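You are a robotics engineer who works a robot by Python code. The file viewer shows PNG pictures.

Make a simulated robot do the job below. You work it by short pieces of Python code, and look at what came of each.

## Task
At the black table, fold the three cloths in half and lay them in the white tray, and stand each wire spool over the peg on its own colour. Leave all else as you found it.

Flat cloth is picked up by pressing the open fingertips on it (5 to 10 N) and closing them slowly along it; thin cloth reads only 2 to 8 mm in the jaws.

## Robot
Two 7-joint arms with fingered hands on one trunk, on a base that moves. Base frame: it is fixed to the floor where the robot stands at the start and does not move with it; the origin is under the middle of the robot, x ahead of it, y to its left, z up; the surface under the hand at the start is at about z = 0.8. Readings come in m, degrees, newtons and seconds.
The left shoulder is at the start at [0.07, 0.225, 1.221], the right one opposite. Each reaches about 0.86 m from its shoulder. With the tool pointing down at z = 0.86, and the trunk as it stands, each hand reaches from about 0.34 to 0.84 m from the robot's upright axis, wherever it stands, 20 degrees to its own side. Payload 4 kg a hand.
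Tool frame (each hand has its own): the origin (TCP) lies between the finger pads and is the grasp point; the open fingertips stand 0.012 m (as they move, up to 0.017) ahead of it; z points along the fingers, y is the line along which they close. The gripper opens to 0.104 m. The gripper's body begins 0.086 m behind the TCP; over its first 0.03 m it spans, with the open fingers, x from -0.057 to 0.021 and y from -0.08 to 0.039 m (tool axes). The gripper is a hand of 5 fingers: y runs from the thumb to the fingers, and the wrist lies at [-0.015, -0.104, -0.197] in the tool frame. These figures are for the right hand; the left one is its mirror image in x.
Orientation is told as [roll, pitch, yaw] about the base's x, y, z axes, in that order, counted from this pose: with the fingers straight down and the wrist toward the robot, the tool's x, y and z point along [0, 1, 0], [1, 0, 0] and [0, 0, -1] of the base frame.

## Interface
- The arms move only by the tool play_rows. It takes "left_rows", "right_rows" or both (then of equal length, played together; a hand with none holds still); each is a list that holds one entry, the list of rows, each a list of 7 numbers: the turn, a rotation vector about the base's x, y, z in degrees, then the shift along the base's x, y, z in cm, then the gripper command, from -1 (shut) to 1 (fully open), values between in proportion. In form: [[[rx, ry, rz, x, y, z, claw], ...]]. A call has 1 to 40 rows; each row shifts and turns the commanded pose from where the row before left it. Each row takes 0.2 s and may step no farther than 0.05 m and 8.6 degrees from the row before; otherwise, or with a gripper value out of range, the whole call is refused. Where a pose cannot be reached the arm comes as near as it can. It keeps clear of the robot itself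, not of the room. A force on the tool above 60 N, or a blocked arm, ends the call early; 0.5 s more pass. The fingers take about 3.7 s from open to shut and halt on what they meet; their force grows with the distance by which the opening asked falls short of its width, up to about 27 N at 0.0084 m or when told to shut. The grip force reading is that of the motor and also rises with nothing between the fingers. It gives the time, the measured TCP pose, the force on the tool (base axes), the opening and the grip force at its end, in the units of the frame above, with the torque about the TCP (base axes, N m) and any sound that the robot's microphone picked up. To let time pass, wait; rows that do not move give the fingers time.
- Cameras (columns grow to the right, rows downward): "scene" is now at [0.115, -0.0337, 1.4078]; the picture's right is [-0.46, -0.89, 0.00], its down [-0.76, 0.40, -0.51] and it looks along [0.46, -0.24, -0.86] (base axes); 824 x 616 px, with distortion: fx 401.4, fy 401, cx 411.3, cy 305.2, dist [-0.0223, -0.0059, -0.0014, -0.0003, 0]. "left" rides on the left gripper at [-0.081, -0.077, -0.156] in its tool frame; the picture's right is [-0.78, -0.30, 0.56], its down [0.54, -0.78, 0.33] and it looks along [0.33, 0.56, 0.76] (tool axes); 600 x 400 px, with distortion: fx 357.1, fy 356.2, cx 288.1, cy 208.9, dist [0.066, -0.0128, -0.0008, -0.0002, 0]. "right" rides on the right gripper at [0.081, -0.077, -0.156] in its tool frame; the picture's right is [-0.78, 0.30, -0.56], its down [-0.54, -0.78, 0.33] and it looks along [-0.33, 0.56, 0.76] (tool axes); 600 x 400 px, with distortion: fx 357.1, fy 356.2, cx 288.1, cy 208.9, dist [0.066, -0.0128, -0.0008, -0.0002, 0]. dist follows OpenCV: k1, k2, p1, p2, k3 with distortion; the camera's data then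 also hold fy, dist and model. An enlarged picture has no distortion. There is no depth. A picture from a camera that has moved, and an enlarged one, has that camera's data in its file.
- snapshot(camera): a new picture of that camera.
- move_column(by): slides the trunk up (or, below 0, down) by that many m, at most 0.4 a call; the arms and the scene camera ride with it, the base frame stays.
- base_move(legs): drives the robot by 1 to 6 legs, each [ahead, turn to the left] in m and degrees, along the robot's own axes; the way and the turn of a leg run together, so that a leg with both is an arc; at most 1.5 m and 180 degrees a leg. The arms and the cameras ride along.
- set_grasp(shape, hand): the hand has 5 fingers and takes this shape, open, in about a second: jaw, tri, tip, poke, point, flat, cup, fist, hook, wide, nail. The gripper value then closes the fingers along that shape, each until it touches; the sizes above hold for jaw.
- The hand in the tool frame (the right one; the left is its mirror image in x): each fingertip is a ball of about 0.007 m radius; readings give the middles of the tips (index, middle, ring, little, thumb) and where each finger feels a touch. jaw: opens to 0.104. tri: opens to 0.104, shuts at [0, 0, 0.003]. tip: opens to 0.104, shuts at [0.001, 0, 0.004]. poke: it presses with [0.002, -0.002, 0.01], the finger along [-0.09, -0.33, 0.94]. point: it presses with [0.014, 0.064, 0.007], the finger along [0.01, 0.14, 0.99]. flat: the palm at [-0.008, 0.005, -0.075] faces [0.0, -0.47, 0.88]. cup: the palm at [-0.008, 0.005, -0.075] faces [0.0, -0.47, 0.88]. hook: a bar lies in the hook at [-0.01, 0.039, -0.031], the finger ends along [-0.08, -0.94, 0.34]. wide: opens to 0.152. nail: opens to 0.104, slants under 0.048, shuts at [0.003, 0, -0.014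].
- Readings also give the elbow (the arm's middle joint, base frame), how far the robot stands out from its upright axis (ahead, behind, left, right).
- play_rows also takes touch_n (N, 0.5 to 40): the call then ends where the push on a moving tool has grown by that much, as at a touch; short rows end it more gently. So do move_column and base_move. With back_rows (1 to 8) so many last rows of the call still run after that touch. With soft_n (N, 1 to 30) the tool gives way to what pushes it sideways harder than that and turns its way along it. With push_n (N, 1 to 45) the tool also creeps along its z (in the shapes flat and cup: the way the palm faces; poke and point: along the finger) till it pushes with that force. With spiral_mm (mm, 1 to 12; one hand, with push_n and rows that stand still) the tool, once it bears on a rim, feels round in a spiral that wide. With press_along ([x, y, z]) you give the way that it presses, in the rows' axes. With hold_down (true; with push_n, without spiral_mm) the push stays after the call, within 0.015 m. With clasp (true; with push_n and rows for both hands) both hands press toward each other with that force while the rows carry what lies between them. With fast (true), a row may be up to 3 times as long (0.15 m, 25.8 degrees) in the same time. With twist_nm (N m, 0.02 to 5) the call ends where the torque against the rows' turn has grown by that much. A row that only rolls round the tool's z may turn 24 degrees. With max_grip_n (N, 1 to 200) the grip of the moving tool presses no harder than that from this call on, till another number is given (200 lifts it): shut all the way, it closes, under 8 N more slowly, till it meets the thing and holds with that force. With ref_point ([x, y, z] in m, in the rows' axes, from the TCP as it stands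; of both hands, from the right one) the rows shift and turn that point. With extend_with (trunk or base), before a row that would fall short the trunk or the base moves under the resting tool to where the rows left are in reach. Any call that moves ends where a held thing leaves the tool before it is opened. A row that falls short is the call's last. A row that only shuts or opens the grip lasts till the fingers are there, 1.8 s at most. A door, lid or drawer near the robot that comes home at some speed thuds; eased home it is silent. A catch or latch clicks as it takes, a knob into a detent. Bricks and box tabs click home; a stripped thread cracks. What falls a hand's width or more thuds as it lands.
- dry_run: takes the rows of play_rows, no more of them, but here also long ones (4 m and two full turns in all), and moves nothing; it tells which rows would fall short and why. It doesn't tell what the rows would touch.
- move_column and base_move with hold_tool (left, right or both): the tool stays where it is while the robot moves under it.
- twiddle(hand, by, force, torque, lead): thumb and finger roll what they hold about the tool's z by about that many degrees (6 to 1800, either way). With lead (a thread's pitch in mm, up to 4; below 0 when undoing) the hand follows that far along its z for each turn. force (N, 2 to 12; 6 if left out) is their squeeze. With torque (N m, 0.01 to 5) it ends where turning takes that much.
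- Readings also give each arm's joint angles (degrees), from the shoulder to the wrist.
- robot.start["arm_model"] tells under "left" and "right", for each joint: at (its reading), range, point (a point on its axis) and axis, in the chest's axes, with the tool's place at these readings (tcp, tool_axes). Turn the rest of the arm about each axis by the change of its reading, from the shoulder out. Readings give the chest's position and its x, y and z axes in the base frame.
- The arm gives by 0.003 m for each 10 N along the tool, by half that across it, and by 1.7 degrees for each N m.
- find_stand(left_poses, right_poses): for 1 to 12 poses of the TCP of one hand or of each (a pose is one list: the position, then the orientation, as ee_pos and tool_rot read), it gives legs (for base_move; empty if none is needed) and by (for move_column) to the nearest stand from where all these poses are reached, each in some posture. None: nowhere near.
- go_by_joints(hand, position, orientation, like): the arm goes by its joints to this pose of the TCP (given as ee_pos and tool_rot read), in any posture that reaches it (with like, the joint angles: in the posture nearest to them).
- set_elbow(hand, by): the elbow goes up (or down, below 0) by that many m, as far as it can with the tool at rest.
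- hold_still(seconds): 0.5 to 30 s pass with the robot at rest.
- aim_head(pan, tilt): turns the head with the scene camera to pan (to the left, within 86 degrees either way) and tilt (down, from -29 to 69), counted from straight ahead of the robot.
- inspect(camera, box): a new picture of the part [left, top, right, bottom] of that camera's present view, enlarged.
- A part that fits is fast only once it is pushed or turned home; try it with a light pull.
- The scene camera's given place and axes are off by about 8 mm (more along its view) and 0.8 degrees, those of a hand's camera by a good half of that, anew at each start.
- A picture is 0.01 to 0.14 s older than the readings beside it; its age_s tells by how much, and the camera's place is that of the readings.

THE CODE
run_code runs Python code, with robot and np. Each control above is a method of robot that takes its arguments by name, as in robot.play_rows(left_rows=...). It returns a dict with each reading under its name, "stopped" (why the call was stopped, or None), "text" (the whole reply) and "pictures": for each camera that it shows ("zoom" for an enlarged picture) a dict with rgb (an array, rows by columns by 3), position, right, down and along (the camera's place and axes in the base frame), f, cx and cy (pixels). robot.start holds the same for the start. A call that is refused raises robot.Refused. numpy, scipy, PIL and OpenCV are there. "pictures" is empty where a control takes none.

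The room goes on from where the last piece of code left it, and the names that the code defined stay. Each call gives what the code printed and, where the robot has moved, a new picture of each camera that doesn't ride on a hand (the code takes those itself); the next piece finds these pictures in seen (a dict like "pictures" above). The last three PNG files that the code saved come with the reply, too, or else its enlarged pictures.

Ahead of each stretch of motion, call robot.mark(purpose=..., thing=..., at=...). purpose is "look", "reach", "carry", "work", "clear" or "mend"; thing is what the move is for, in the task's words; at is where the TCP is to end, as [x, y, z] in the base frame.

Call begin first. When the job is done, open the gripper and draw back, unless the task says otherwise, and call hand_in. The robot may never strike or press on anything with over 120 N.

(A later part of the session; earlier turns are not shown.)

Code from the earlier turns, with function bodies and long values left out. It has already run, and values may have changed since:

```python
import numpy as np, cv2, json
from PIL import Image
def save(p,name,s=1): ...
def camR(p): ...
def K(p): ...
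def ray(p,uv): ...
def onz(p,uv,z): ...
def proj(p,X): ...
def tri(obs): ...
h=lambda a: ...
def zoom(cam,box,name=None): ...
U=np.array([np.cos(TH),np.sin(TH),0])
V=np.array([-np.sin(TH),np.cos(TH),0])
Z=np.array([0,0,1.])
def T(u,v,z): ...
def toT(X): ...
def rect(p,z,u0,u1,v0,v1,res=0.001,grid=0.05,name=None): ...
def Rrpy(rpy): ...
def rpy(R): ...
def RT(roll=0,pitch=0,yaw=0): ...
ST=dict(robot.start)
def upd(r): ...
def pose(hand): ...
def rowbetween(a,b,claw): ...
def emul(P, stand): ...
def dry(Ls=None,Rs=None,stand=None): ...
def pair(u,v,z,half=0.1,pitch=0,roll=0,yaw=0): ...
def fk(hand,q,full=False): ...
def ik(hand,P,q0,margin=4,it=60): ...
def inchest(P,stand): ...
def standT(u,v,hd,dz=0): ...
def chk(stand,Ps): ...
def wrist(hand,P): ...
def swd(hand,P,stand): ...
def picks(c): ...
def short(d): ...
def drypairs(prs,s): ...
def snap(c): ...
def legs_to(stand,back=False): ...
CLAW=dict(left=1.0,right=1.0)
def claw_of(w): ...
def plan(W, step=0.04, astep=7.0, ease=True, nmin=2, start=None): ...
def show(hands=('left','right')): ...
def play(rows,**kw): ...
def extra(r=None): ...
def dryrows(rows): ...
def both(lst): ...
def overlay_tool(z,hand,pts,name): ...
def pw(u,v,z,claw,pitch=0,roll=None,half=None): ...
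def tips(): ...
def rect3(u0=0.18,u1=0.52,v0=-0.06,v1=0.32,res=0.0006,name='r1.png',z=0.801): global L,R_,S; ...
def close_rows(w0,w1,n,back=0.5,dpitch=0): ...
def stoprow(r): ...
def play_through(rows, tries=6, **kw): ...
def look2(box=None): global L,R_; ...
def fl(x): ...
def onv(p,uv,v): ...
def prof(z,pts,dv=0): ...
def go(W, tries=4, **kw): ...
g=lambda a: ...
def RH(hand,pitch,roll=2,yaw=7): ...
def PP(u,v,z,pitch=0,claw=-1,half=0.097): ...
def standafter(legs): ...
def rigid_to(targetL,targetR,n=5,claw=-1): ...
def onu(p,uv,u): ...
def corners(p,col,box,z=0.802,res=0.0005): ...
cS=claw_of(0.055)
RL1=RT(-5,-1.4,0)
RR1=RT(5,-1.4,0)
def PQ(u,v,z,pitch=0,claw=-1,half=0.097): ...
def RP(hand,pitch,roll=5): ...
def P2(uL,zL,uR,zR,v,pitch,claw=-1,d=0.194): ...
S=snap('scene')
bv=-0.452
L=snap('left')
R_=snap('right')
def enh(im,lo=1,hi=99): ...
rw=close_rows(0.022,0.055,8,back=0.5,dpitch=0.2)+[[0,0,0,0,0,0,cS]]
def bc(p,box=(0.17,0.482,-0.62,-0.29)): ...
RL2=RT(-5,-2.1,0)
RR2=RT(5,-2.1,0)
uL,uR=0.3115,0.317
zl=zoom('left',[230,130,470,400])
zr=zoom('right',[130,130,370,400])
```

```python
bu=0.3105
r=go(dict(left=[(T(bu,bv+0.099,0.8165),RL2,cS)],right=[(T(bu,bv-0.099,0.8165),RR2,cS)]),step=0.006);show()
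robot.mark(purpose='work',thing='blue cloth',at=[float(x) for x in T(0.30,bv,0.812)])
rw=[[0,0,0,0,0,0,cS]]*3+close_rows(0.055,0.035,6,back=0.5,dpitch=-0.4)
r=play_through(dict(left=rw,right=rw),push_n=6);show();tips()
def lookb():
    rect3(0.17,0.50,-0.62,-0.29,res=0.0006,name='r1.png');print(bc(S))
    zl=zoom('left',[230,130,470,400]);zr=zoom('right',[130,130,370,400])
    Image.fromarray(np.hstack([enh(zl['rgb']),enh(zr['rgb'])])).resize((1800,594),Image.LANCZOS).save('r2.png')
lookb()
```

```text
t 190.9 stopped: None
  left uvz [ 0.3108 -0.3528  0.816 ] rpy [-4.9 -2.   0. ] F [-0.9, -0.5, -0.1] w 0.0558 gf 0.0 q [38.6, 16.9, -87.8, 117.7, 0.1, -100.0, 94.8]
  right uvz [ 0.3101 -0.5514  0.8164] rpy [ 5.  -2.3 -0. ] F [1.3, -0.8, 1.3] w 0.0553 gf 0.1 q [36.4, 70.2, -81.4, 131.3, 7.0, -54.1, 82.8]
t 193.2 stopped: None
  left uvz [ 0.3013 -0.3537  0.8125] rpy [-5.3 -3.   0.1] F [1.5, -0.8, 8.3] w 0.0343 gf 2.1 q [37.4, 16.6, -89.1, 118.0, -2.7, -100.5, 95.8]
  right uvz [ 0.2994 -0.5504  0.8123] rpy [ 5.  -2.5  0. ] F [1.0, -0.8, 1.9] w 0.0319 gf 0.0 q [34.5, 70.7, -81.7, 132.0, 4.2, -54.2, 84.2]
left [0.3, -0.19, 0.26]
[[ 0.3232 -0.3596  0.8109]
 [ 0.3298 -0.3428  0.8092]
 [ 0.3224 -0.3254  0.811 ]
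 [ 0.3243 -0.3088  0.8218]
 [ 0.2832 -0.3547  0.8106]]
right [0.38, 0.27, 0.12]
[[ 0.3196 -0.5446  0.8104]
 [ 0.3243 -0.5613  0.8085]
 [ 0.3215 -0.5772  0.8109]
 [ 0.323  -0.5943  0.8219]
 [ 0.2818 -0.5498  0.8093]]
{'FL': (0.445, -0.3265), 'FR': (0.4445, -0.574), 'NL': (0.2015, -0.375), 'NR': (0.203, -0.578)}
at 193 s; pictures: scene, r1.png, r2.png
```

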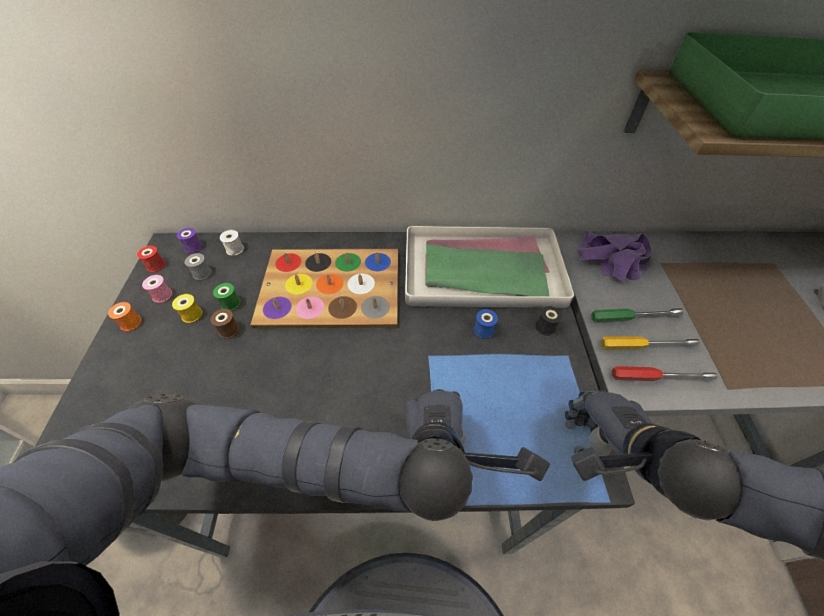

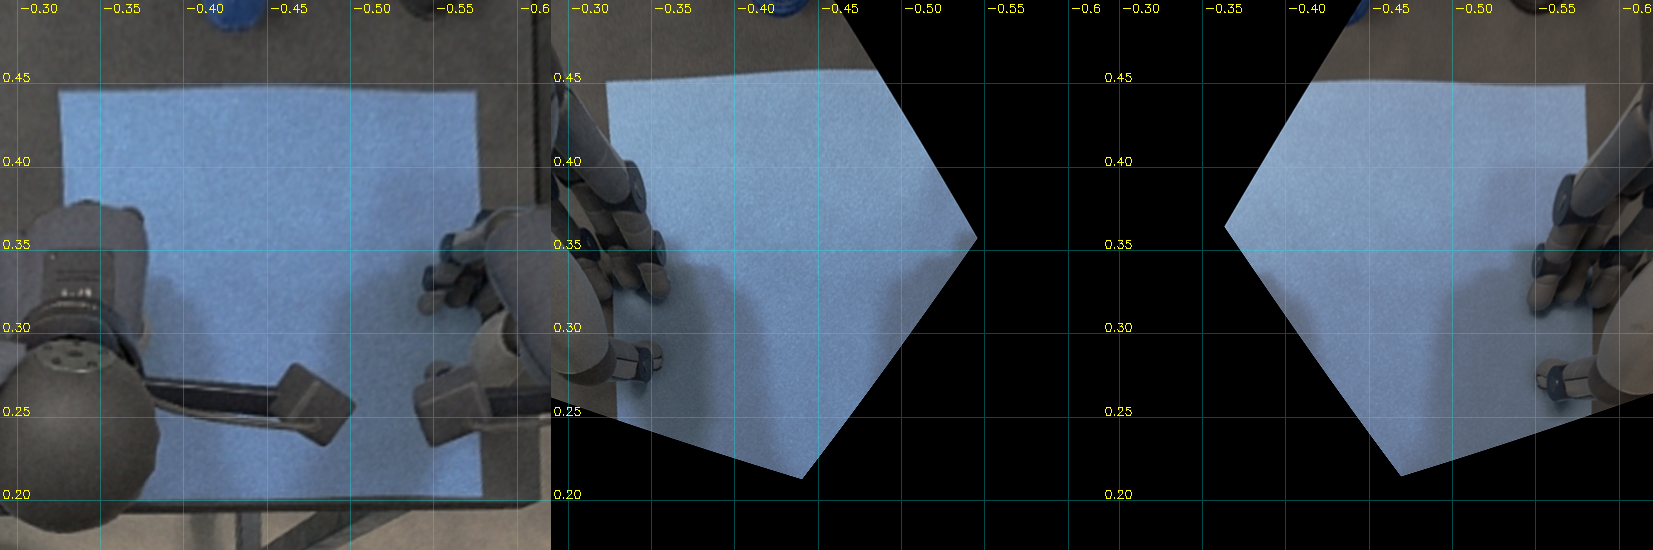

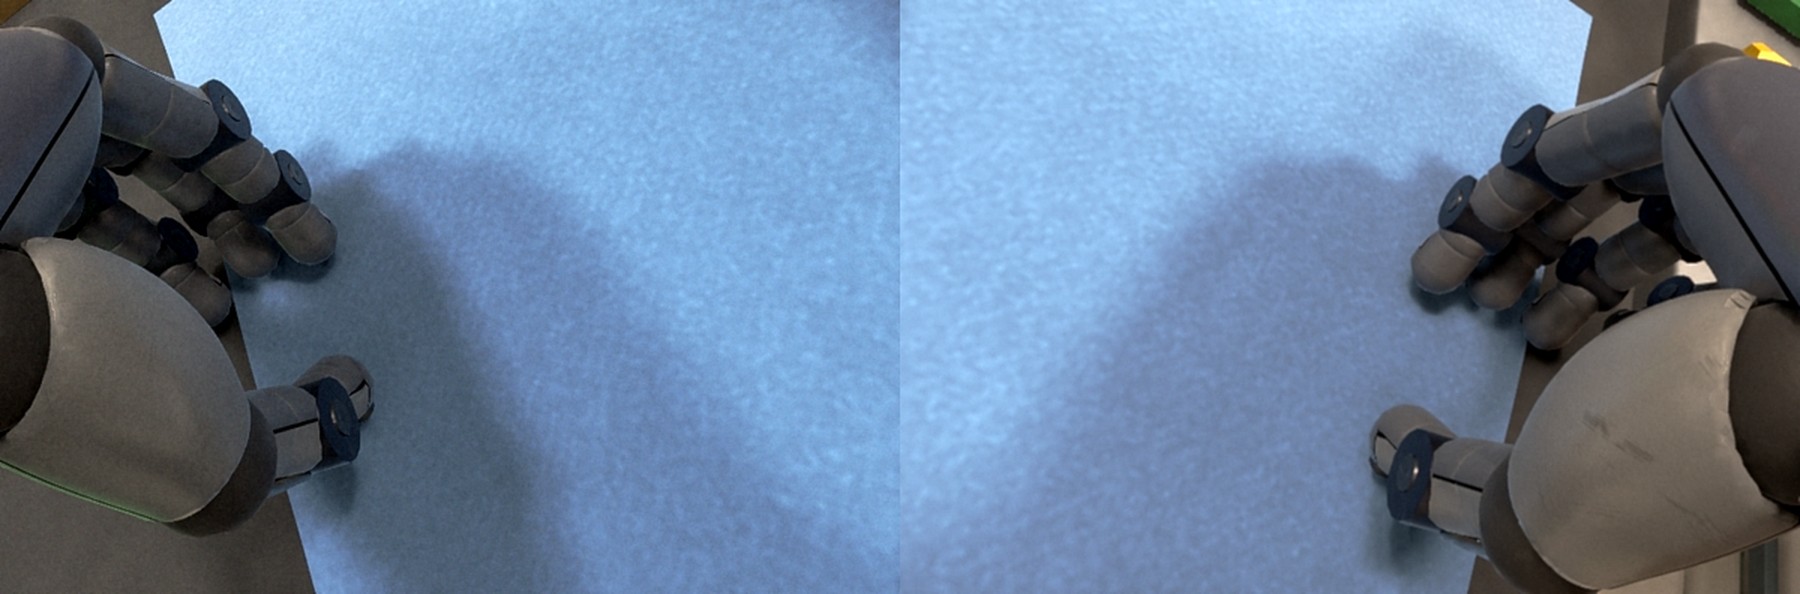

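```python
print(ST['left_fingertips'],ST['right_fingertips'])
RL3=RT(-5,-1.25,0);RR3=RT(5,-1.25,0);W1=0.082;c1=claw_of(W1);bu=0.324
robot.mark(purpose='mend',thing='blue cloth',at=[float(x) for x in T(bu,bv,0.8165)])
cw=CLAW['left']
r=go(dict(left=[(T(0.303,bv+0.099,0.823),RL2,cw),(T(0.316,bv+0.099,0.826),RL3,c1),(T(bu,bv+0.099,0.822),RL3,c1)],right=[(T(0.302,bv-0.099,0.823),RR2,cw),(T(0.316,bv-0.099,0.826),RR3,c1),(T(bu,bv-0.099,0.822),RR3,c1)]),step=0.006);show();tips()
print(ST['left_fingertips'],ST['right_fingertips'])
lookb()
```

```text
[[-0.0057, 0.0218, 0.0033], [0.0112, 0.0283, 0.0038], [0.0283, 0.021, 0.0], [0.0439, 0.0235, -0.0122], [-0.0009, -0.0182, 0.001]] [[0.0056, 0.0201, 0.0033], [-0.0113, 0.0247, 0.0039], [-0.0269, 0.0221, 0.0], [-0.043, 0.024, -0.0124], [0.0004, -0.0177, 0.0023]]
t 195.2 stopped: None
  left uvz [ 0.3233 -0.3529  0.8191] rpy [-5.1 -1.1 -0.3] F [-0.2, -1.7, 0.6] w 0.0808 gf 0.0 q [38.9, 17.3, -85.3, 116.8, 2.0, -98.5, 92.7]
  right uvz [ 0.3251 -0.5511  0.8215] rpy [ 5.  -1.8 -0. ] F [-0.2, 0.0, -0.3] w 0.0814 gf 0.1 q [38.2, 69.0, -79.9, 129.7, 11.7, -54.3, 79.7]
left [0.22, 0.0, 0.43]
[[ 0.3718 -0.3594  0.8163]
 [ 0.3718 -0.3424  0.8148]
 [ 0.3713 -0.3253  0.8166]
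 [ 0.3724 -0.3088  0.8312]
 [ 0.2746 -0.3534  0.8145]]
right [0.16, 0.08, 0.07]
[[ 0.3738 -0.5446  0.8195]
 [ 0.373  -0.5624  0.818 ]
 [ 0.3725 -0.5792  0.8202]
 [ 0.3734 -0.5945  0.8335]
 [ 0.2768 -0.5514  0.8171]]
[[-0.0059, 0.0485, 0.0043], [0.0112, 0.0484, 0.0043], [0.028, 0.0478, 0.0009], [0.0432, 0.0491, -0.0151], [-0.0004, -0.0488, 0.0037]] [[0.0062, 0.0486, 0.0041], [-0.0117, 0.0477, 0.004], [-0.0282, 0.0473, 0.0003], [-0.0423, 0.0486, -0.0142], [-0.0005, -0.0484, 0.0028]]
{'FL': (0.4445, -0.3265), 'FR': (0.4445, -0.5735), 'NL': (0.199, -0.33), 'NR': (0.198, -0.576)}
at 195 s; pictures: scene, r1.png, r2.png
```

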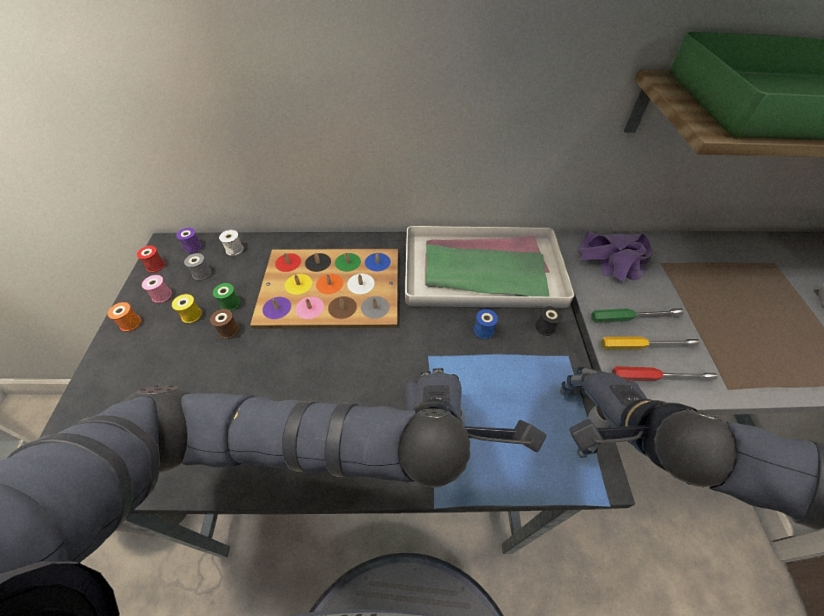

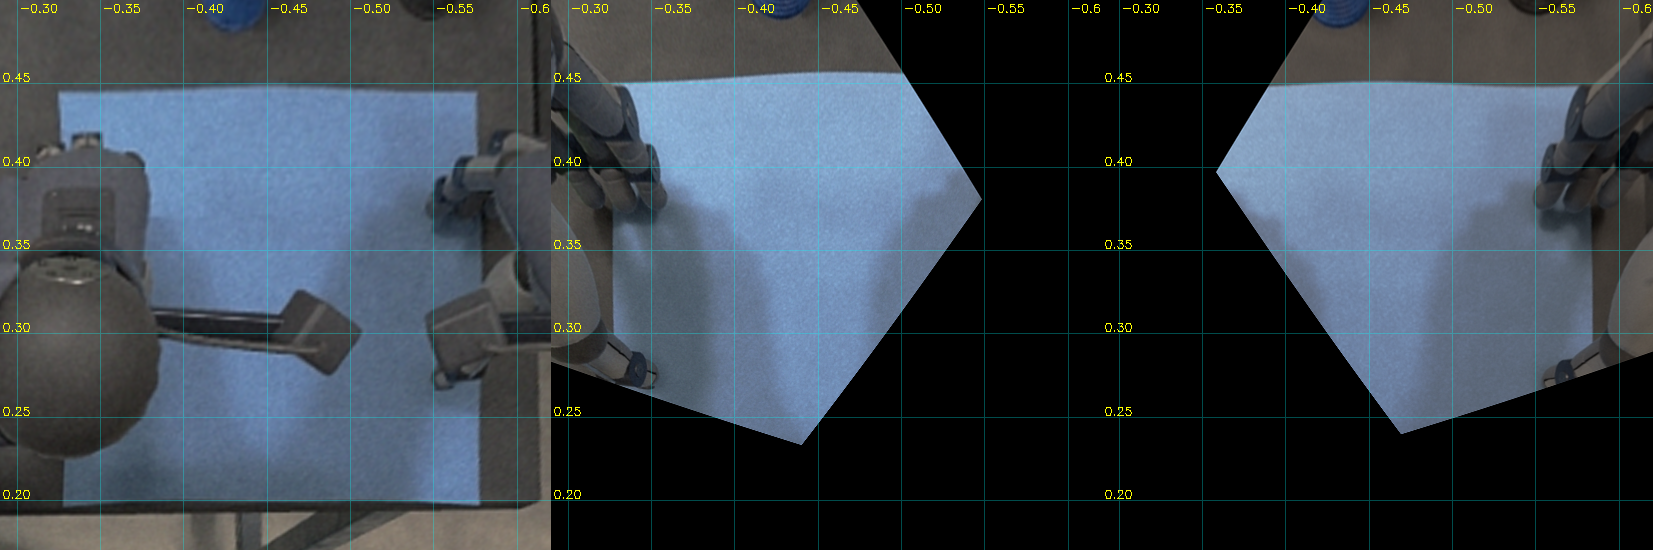

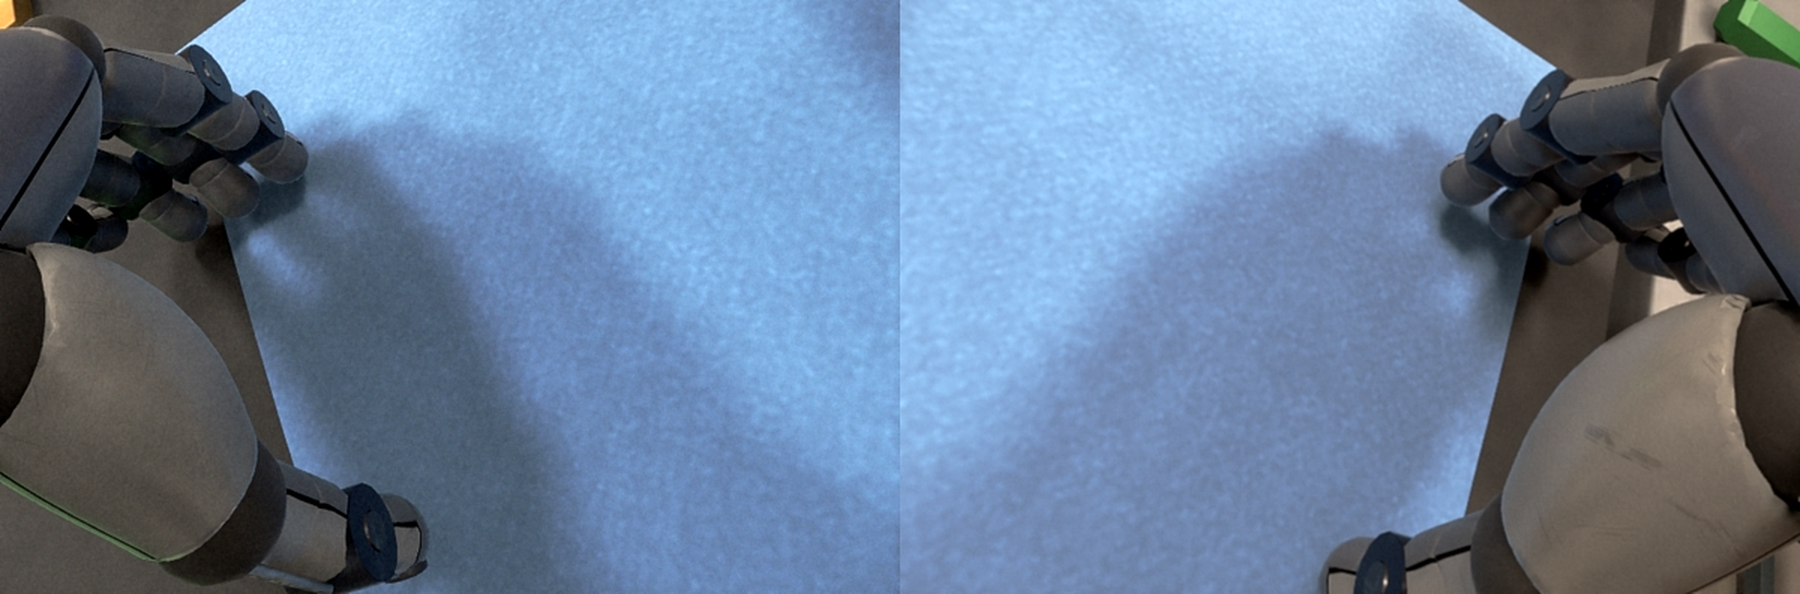

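```python
RL3=RT(-5,-1.1,0);RR3=RT(5,-1.1,0)
r=go(dict(left=[(T(bu,bv+0.099,0.816),RL3,c1)],right=[(T(bu,bv-0.099,0.816),RR3,c1)]),step=0.006);show()
robot.mark(purpose='work',thing='blue cloth',at=[float(x) for x in T(0.305,bv,0.812)])
rw=[[0,0,0,0,0,0,c1]]*4+close_rows(W1,0.052,10,back=0.55,dpitch=-0.6)
r=play_through(dict(left=rw,right=rw),push_n=7.5);show();tips()
print(ST['left_fingertips'],ST['right_fingertips'])
lookb()
```

```text
t 196.2 stopped: None
  left uvz [ 0.3237 -0.353   0.8162] rpy [-4.6 -1.1  0.3] F [0.3, -2.1, 1.0] w 0.0808 gf 0.1 q [38.8, 16.8, -85.4, 116.0, 1.7, -98.9, 92.8]
  right uvz [ 0.3231 -0.5516  0.816 ] rpy [ 5.  -0.8  0.1] F [1.2, -0.6, 1.7] w 0.0814 gf 0.1 q [38.1, 68.7, -80.1, 129.0, 12.5, -54.1, 79.2]
t 199.5 stopped: None
  left uvz [ 0.3105 -0.3535  0.8122] rpy [-5.  -1.7  0.2] F [2.5, -1.0, 5.7] w 0.0374 gf 4.9 q [37.1, 16.6, -86.8, 117.1, -1.0, -99.7, 93.8]
  right uvz [ 0.3104 -0.5499  0.811 ] rpy [ 5.  -1.9  0.1] F [3.5, -1.0, 5.1] w 0.0396 gf 4.4 q [34.9, 69.6, -80.2, 130.5, 7.2, -54.0, 82.1]
left [0.2, -0.12, 0.2]
[[ 0.333  -0.3599  0.8116]
 [ 0.343  -0.3433  0.8096]
 [ 0.3374 -0.3257  0.8094]
 [ 0.3388 -0.3096  0.8213]
 [ 0.2994 -0.3553  0.8121]]
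right [0.19, 0.03, 0.1]
[[ 0.336  -0.5433  0.8105]
 [ 0.3411 -0.5604  0.809 ]
 [ 0.3385 -0.5759  0.8085]
 [ 0.3401 -0.5944  0.8199]
 [ 0.297  -0.5488  0.8108]]
[[-0.0064, 0.0225, 0.0018], [0.0104, 0.0325, 0.0027], [0.0279, 0.0269, 0.0012], [0.0429, 0.0287, -0.012], [-0.0018, -0.0111, -0.0001]] [[0.0065, 0.0256, 0.0019], [-0.0107, 0.0306, 0.0021], [-0.0262, 0.028, 0.0012], [-0.0436, 0.0299, -0.0118], [0.0012, -0.0134, -0.0001]]
{'FL': (0.4115, -0.323), 'FR': (0.4225, -0.5725), 'NL': (0.2115, -0.3675), 'NR': (0.2045, -0.574)}
at 200 s; pictures: scene, r1.png, r2.png
```

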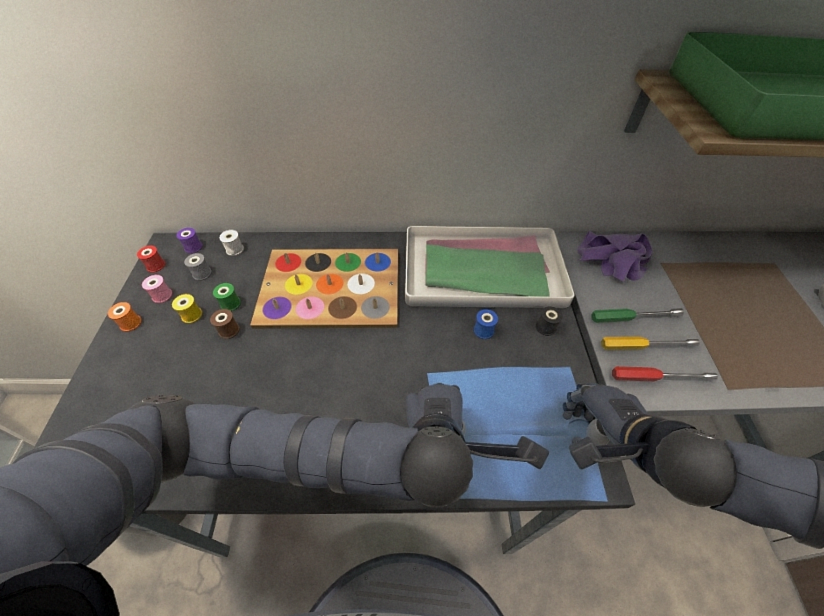

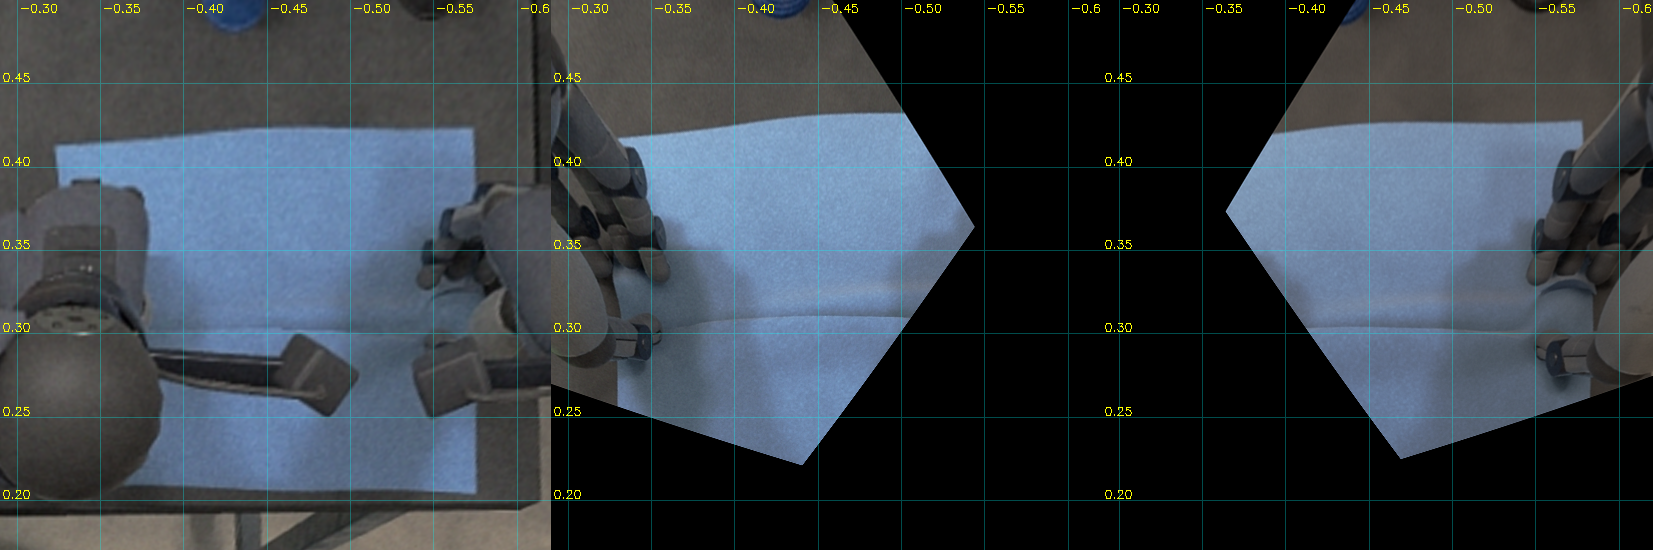

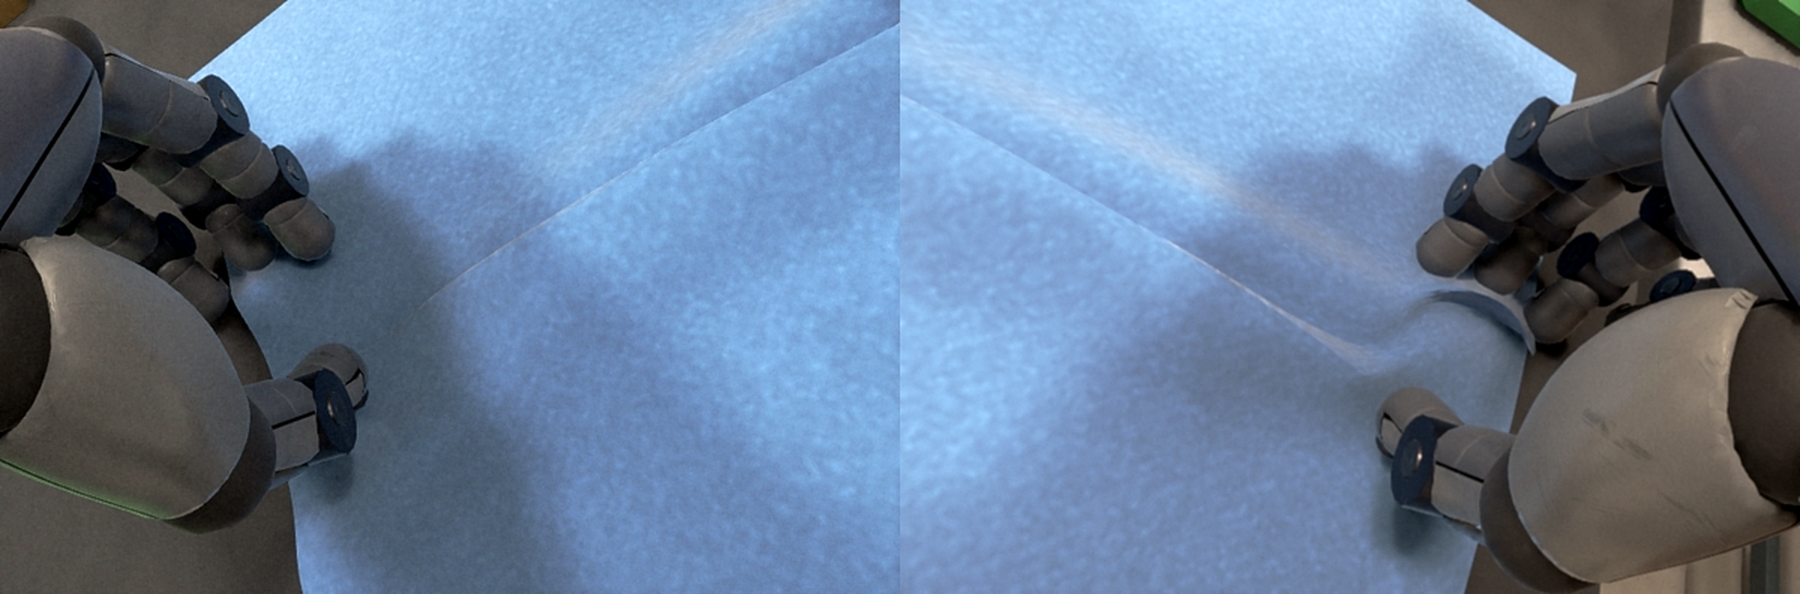

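```python
cw=CLAW['left'];print(cw,(cw+1)/2*0.104)
rw=[[0,0,0,0,0,0.5,cw],[0,0,0,0,0,0.7,cw],[0,0,0,0,0,0.5,cw],[0,0,0,0,0,0,claw_of(0.056)],[0,0,0,0,0,0,claw_of(0.056)]]
r=play_through(dict(left=rw,right=rw));show();tips()
lookb();zoom('scene',[420,350,630,510],'r3.png');
```

```text
0.0 0.052
t 201.7 stopped: None
  left uvz [ 0.3083 -0.3537  0.8269] rpy [-4.9 -1.4  0.1] F [0.3, -0.1, 0.4] w 0.0546 gf 0.2 q [37.6, 16.2, -85.5, 119.0, 0.3, -102.1, 92.8]
  right uvz [ 0.3078 -0.5499  0.8256] rpy [ 5.1 -1.4 -0.1] F [-0.8, 0.0, -0.4] w 0.0554 gf 0.0 q [36.1, 70.7, -79.4, 132.8, 10.0, -55.5, 80.9]
left [0.12, 0.05, 0.13]
[[ 0.3435 -0.3603  0.8231]
 [ 0.3438 -0.3428  0.823 ]
 [ 0.3429 -0.3262  0.8257]
 [ 0.346  -0.3109  0.8363]
 [ 0.272  -0.3534  0.8227]]
right [0.25, -0.02, -0.16]
[[ 0.3423 -0.5432  0.8229]
 [ 0.3428 -0.5602  0.8211]
 [ 0.3429 -0.5773  0.8244]
 [ 0.3457 -0.5943  0.8343]
 [ 0.2714 -0.5496  0.8218]]
{'FL': (0.4055, -0.323), 'FR': (0.418, -0.57), 'NL': (0.2115, -0.3655), 'NR': (0.2005, -0.5735)}
at 202 s; pictures: scene, r1.png, r2.png, r3.png
```

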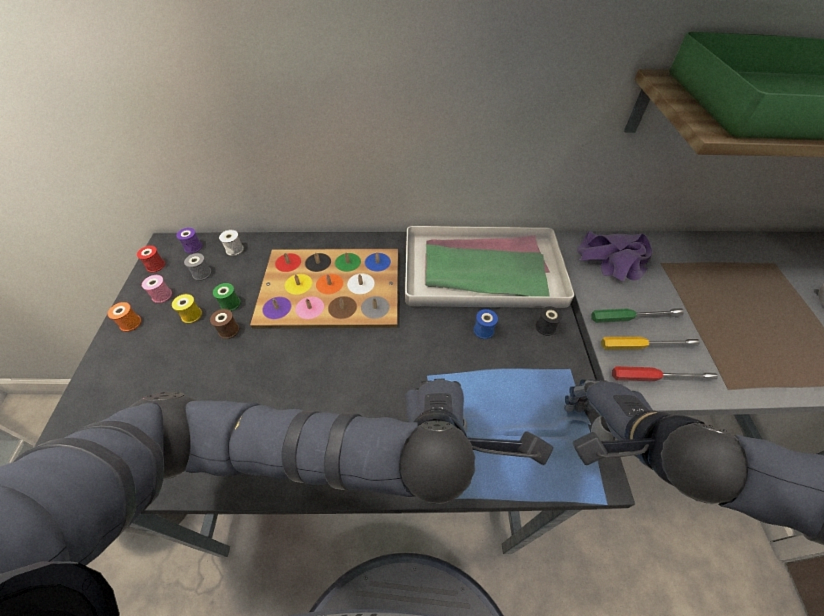

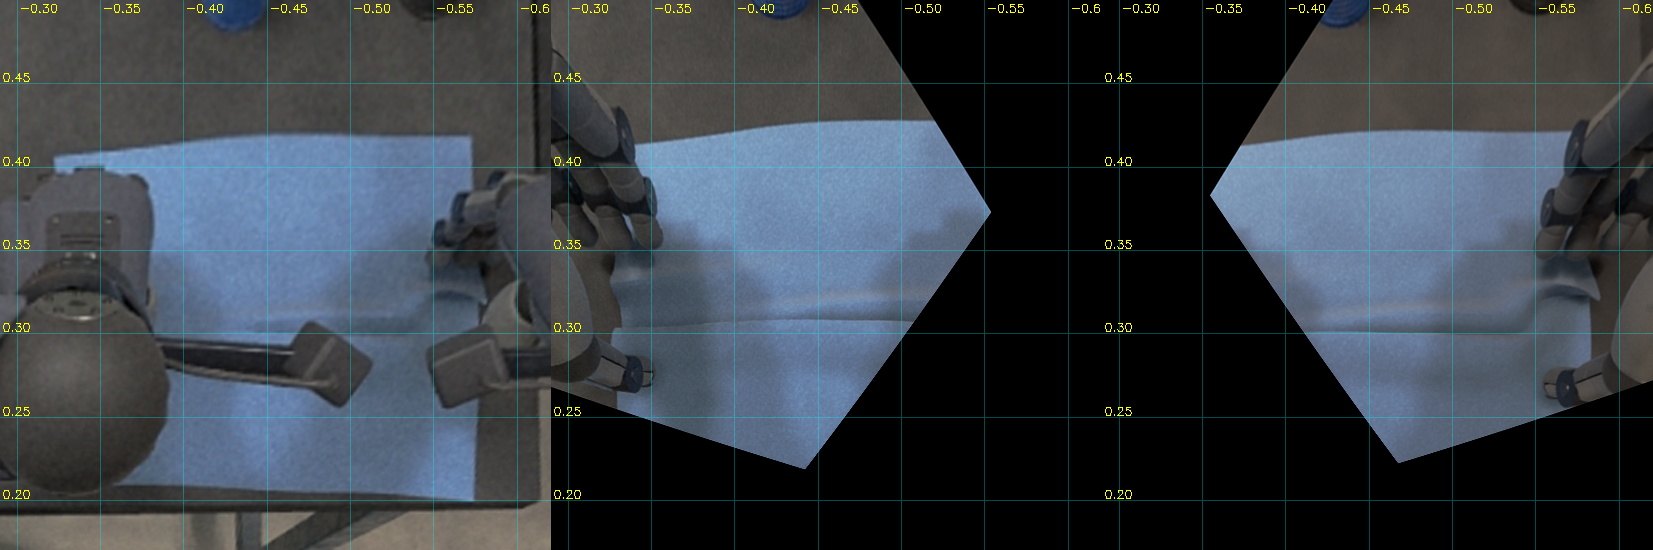

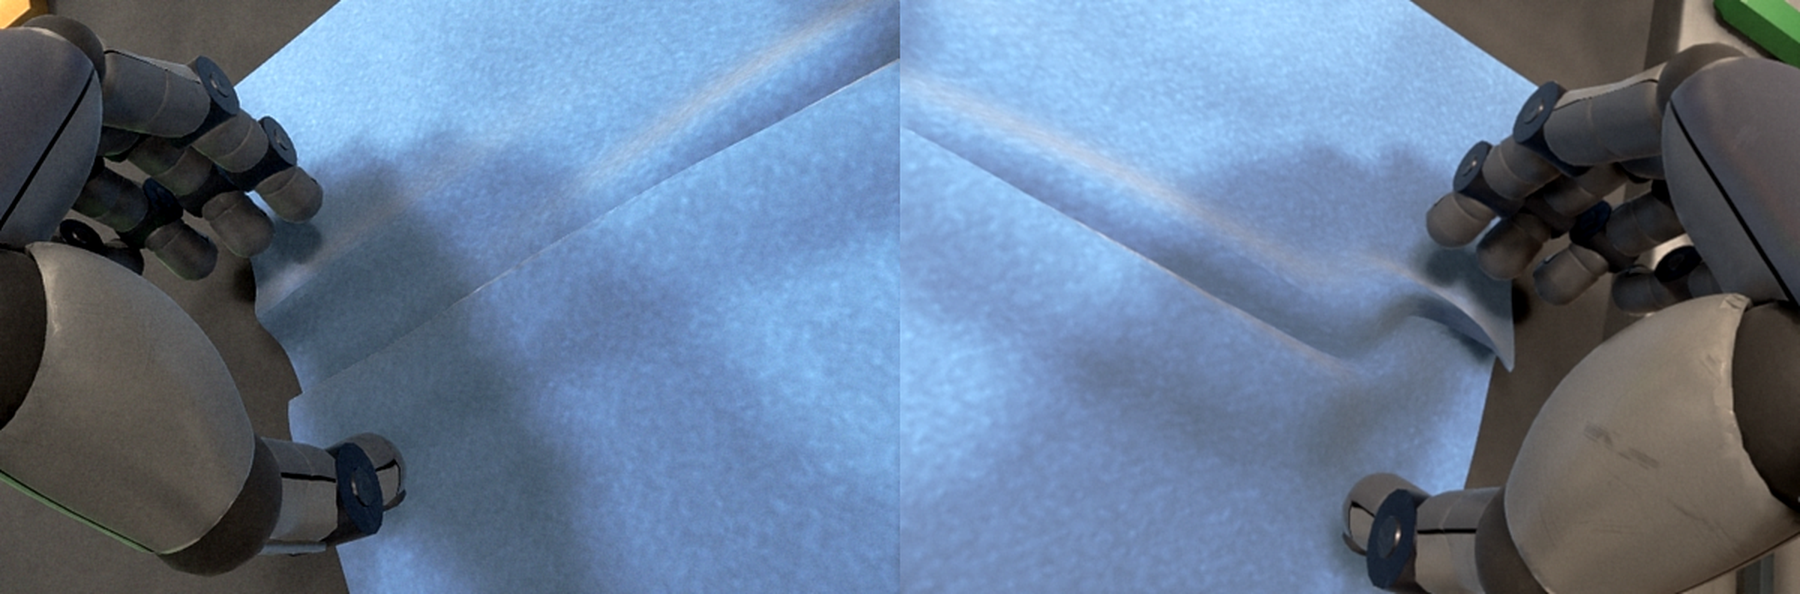

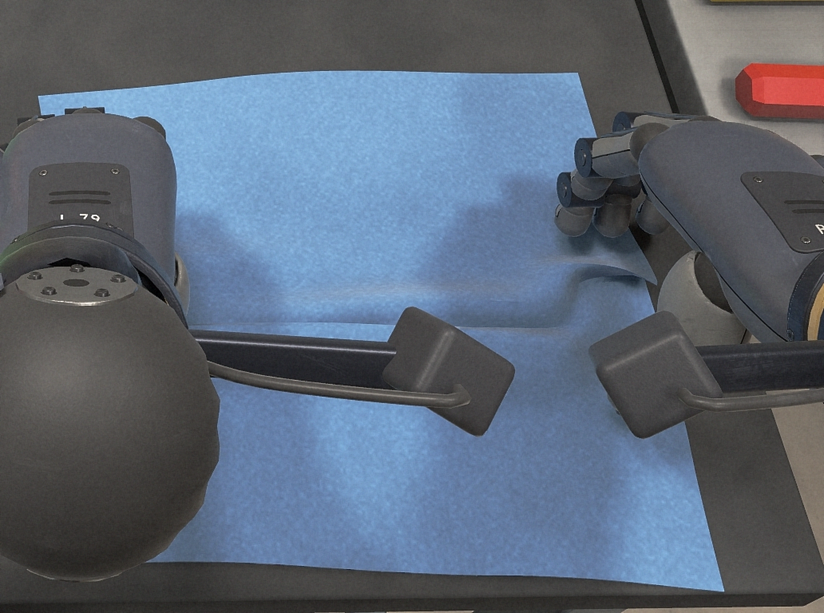

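```python
def rectv(p,v,u0=0.24,u1=0.40,z0=0.785,z1=0.85,res=0.0002):
    us=np.arange(u0,u1,res);zs=np.arange(z1,z0,-res);ZZ,UU=np.meshgrid(zs,us,indexing='ij')
    X=UU[...,None]*U+v*V+ZZ[...,None]*Z
    Xc=(X.reshape(-1,3)-p['position'])@camR(p)
    mx=p['f']*Xc[:,0]/Xc[:,2]+p['cx'];my=p.get('fy',p['f'])*Xc[:,1]/Xc[:,2]+p['cy']
    im=cv2.remap(enh(p['rgb']),mx.reshape(UU.shape).astype(np.float32),my.reshape(UU.shape).astype(np.float32),cv2.INTER_CUBIC)
    for u in np.arange(np.ceil(u0/0.02)*0.02,u1,0.02):
        c=int((u-u0)/res);cv2.line(im,(c,0),(c,im.shape[0]),(0,200,200),1);cv2.putText(im,'%.2f'%u,(c+2,12),0,0.4,(255,255,0),1)
    for z in np.arange(0.79,z1,0.01):
        r=int((z1-z)/res);cv2.line(im,(0,r),(im.shape[1],r),(0,200,200),1);cv2.putText(im,'%.2f'%z,(2,r-2),0,0.4,(255,255,0),1)
    return im
zl=zoom('left',[250,170,420,400]);zr=zoom('right',[180,170,350,400])
Image.fromarray(np.vstack([rectv(zl,-0.3285),rectv(zr,-0.582)])).save('r1.png')
Image.fromarray(np.hstack([enh(zl['rgb']),enh(zr['rgb'])])).resize((1800,594),Image.LANCZOS).save('r2.png')
```

```text
at 202 s; pictures: r1.png, r2.png
```

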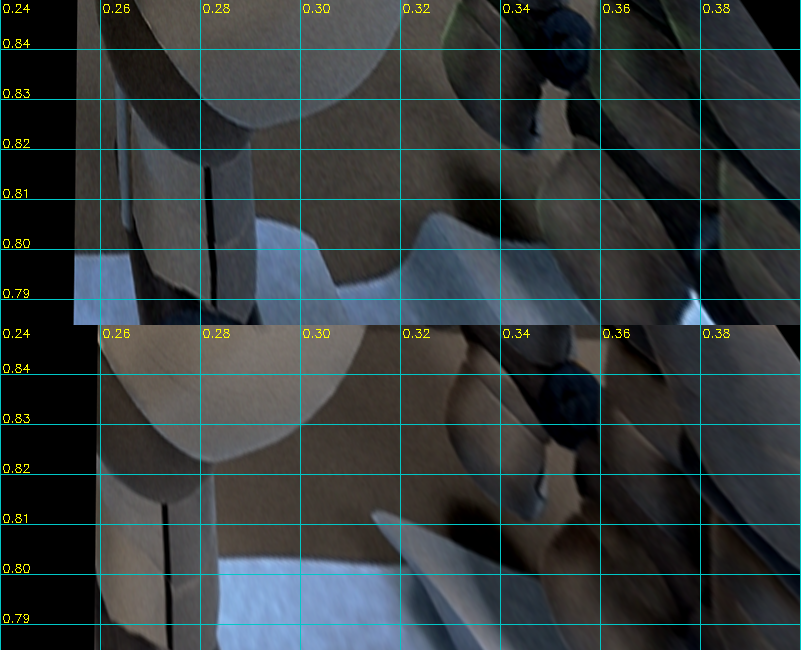

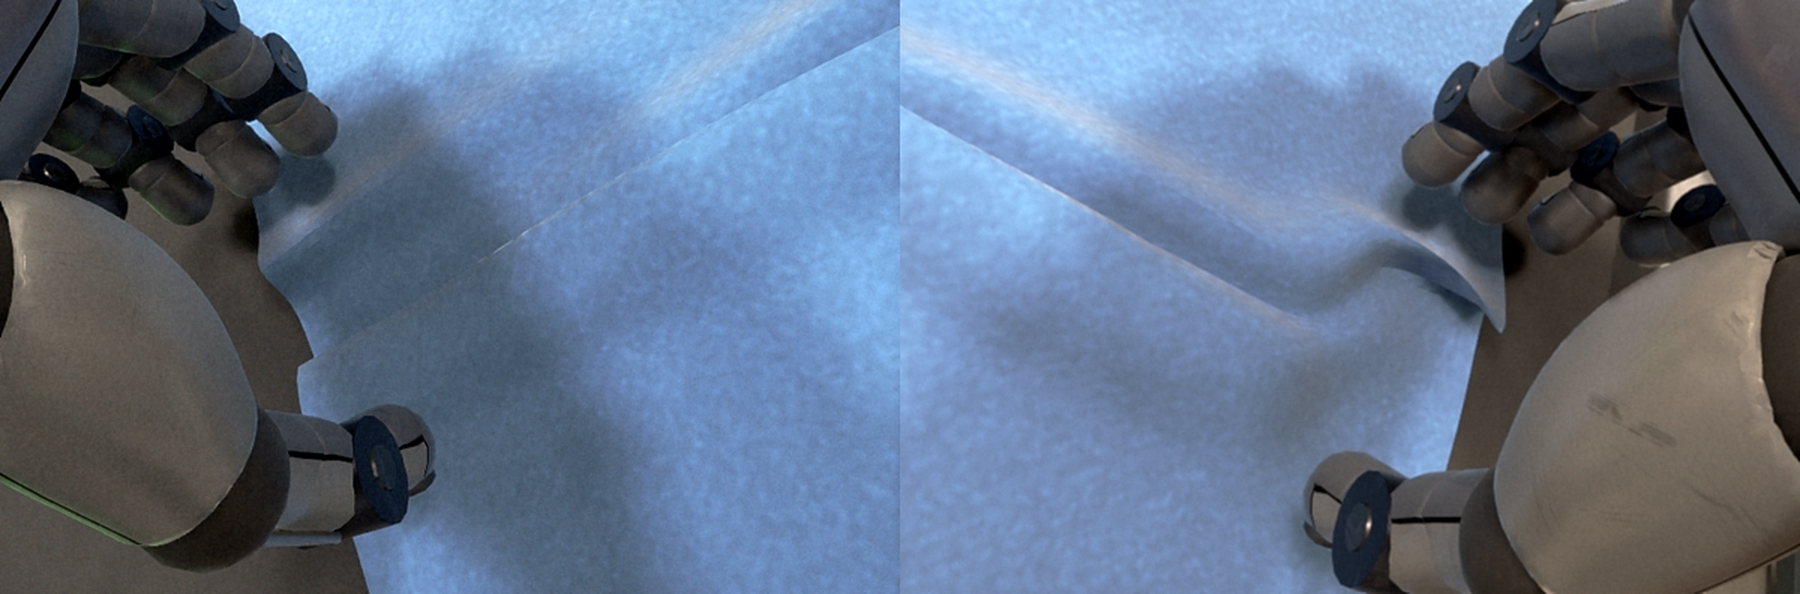

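```python
robot.mark(purpose='mend',thing='blue cloth',at=[float(x) for x in T(0.336,bv,0.812)])
c56=claw_of(0.056)
r=go(dict(left=[(T(0.311,bv+0.099,0.8175),RT(-5,-0.9,0),c56)],right=[(T(0.311,bv-0.099,0.8175),RT(5,-0.9,0),c56)]),step=0.006);show()
rwl=[[0,0,0,0,0,0,c56]]*4+close_rows(0.056,0.104,14,back=0.62,dpitch=0.3)+[[0,0,0,0,0,0,1]]
rwr=[[0,0,0,0,0,0,c56]]*4+close_rows(0.056,0.094,14,back=0.6,dpitch=0.3)+[[0,0,0,0,0,0,claw_of(0.094)]]
r=play_through(dict(left=rwl,right=rwr),push_n=5.5);show();tips()
lookb();zoom('scene',[420,340,630,510],'r3.png');
```

```text
t 202.7 stopped: None
  left uvz [ 0.3109 -0.3526  0.818 ] rpy [-4.9 -0.8  0.1] F [0.2, -1.5, 1.0] w 0.0546 gf 0.1 q [37.2, 16.7, -85.4, 117.8, 0.4, -100.4, 92.7]
  right uvz [ 0.3107 -0.5508  0.818 ] rpy [ 5.  -0.9 -0.1] F [-0.1, -0.7, 0.5] w 0.0554 gf 0.1 q [35.9, 69.9, -79.5, 131.2, 10.4, -54.8, 80.4]
t 207.0 stopped: None
  left uvz [ 0.3393 -0.353   0.812 ] rpy [-4.9 -1.3  0.2] F [-2.9, -1.1, 4.0] w 0.0985 gf 0.1 q [38.3, 17.2, -83.3, 113.8, 1.8, -95.9, 90.9]
  right uvz [ 0.3329 -0.5501  0.8118] rpy [ 5.  -1.2 -0.1] F [-2.0, -1.6, 6.2] w 0.0968 gf 1.2 q [37.3, 67.0, -78.7, 127.0, 12.8, -53.9, 78.3]
left [0.25, -0.17, 0.32]
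[[ 0.3986 -0.3598  0.8106]
 [ 0.398  -0.3421  0.8083]
 [ 0.399  -0.3247  0.8103]
 [ 0.3954 -0.3087  0.8288]
 [ 0.2789 -0.3531  0.8093]]
right [0.13, -0.18, -0.03]
[[ 0.387  -0.5443  0.8096]
 [ 0.3933 -0.5609  0.8089]
 [ 0.3869 -0.578   0.8111]
 [ 0.3864 -0.5951  0.8278]
 [ 0.2749 -0.5496  0.8085]]
{'FL': (0.458, -0.336), 'FR': (0.4495, -0.5665), 'NL': (0.2115, -0.3275), 'NR': (0.2045, -0.5745)}
at 207 s; pictures: scene, r1.png, r2.png, r3.png
```

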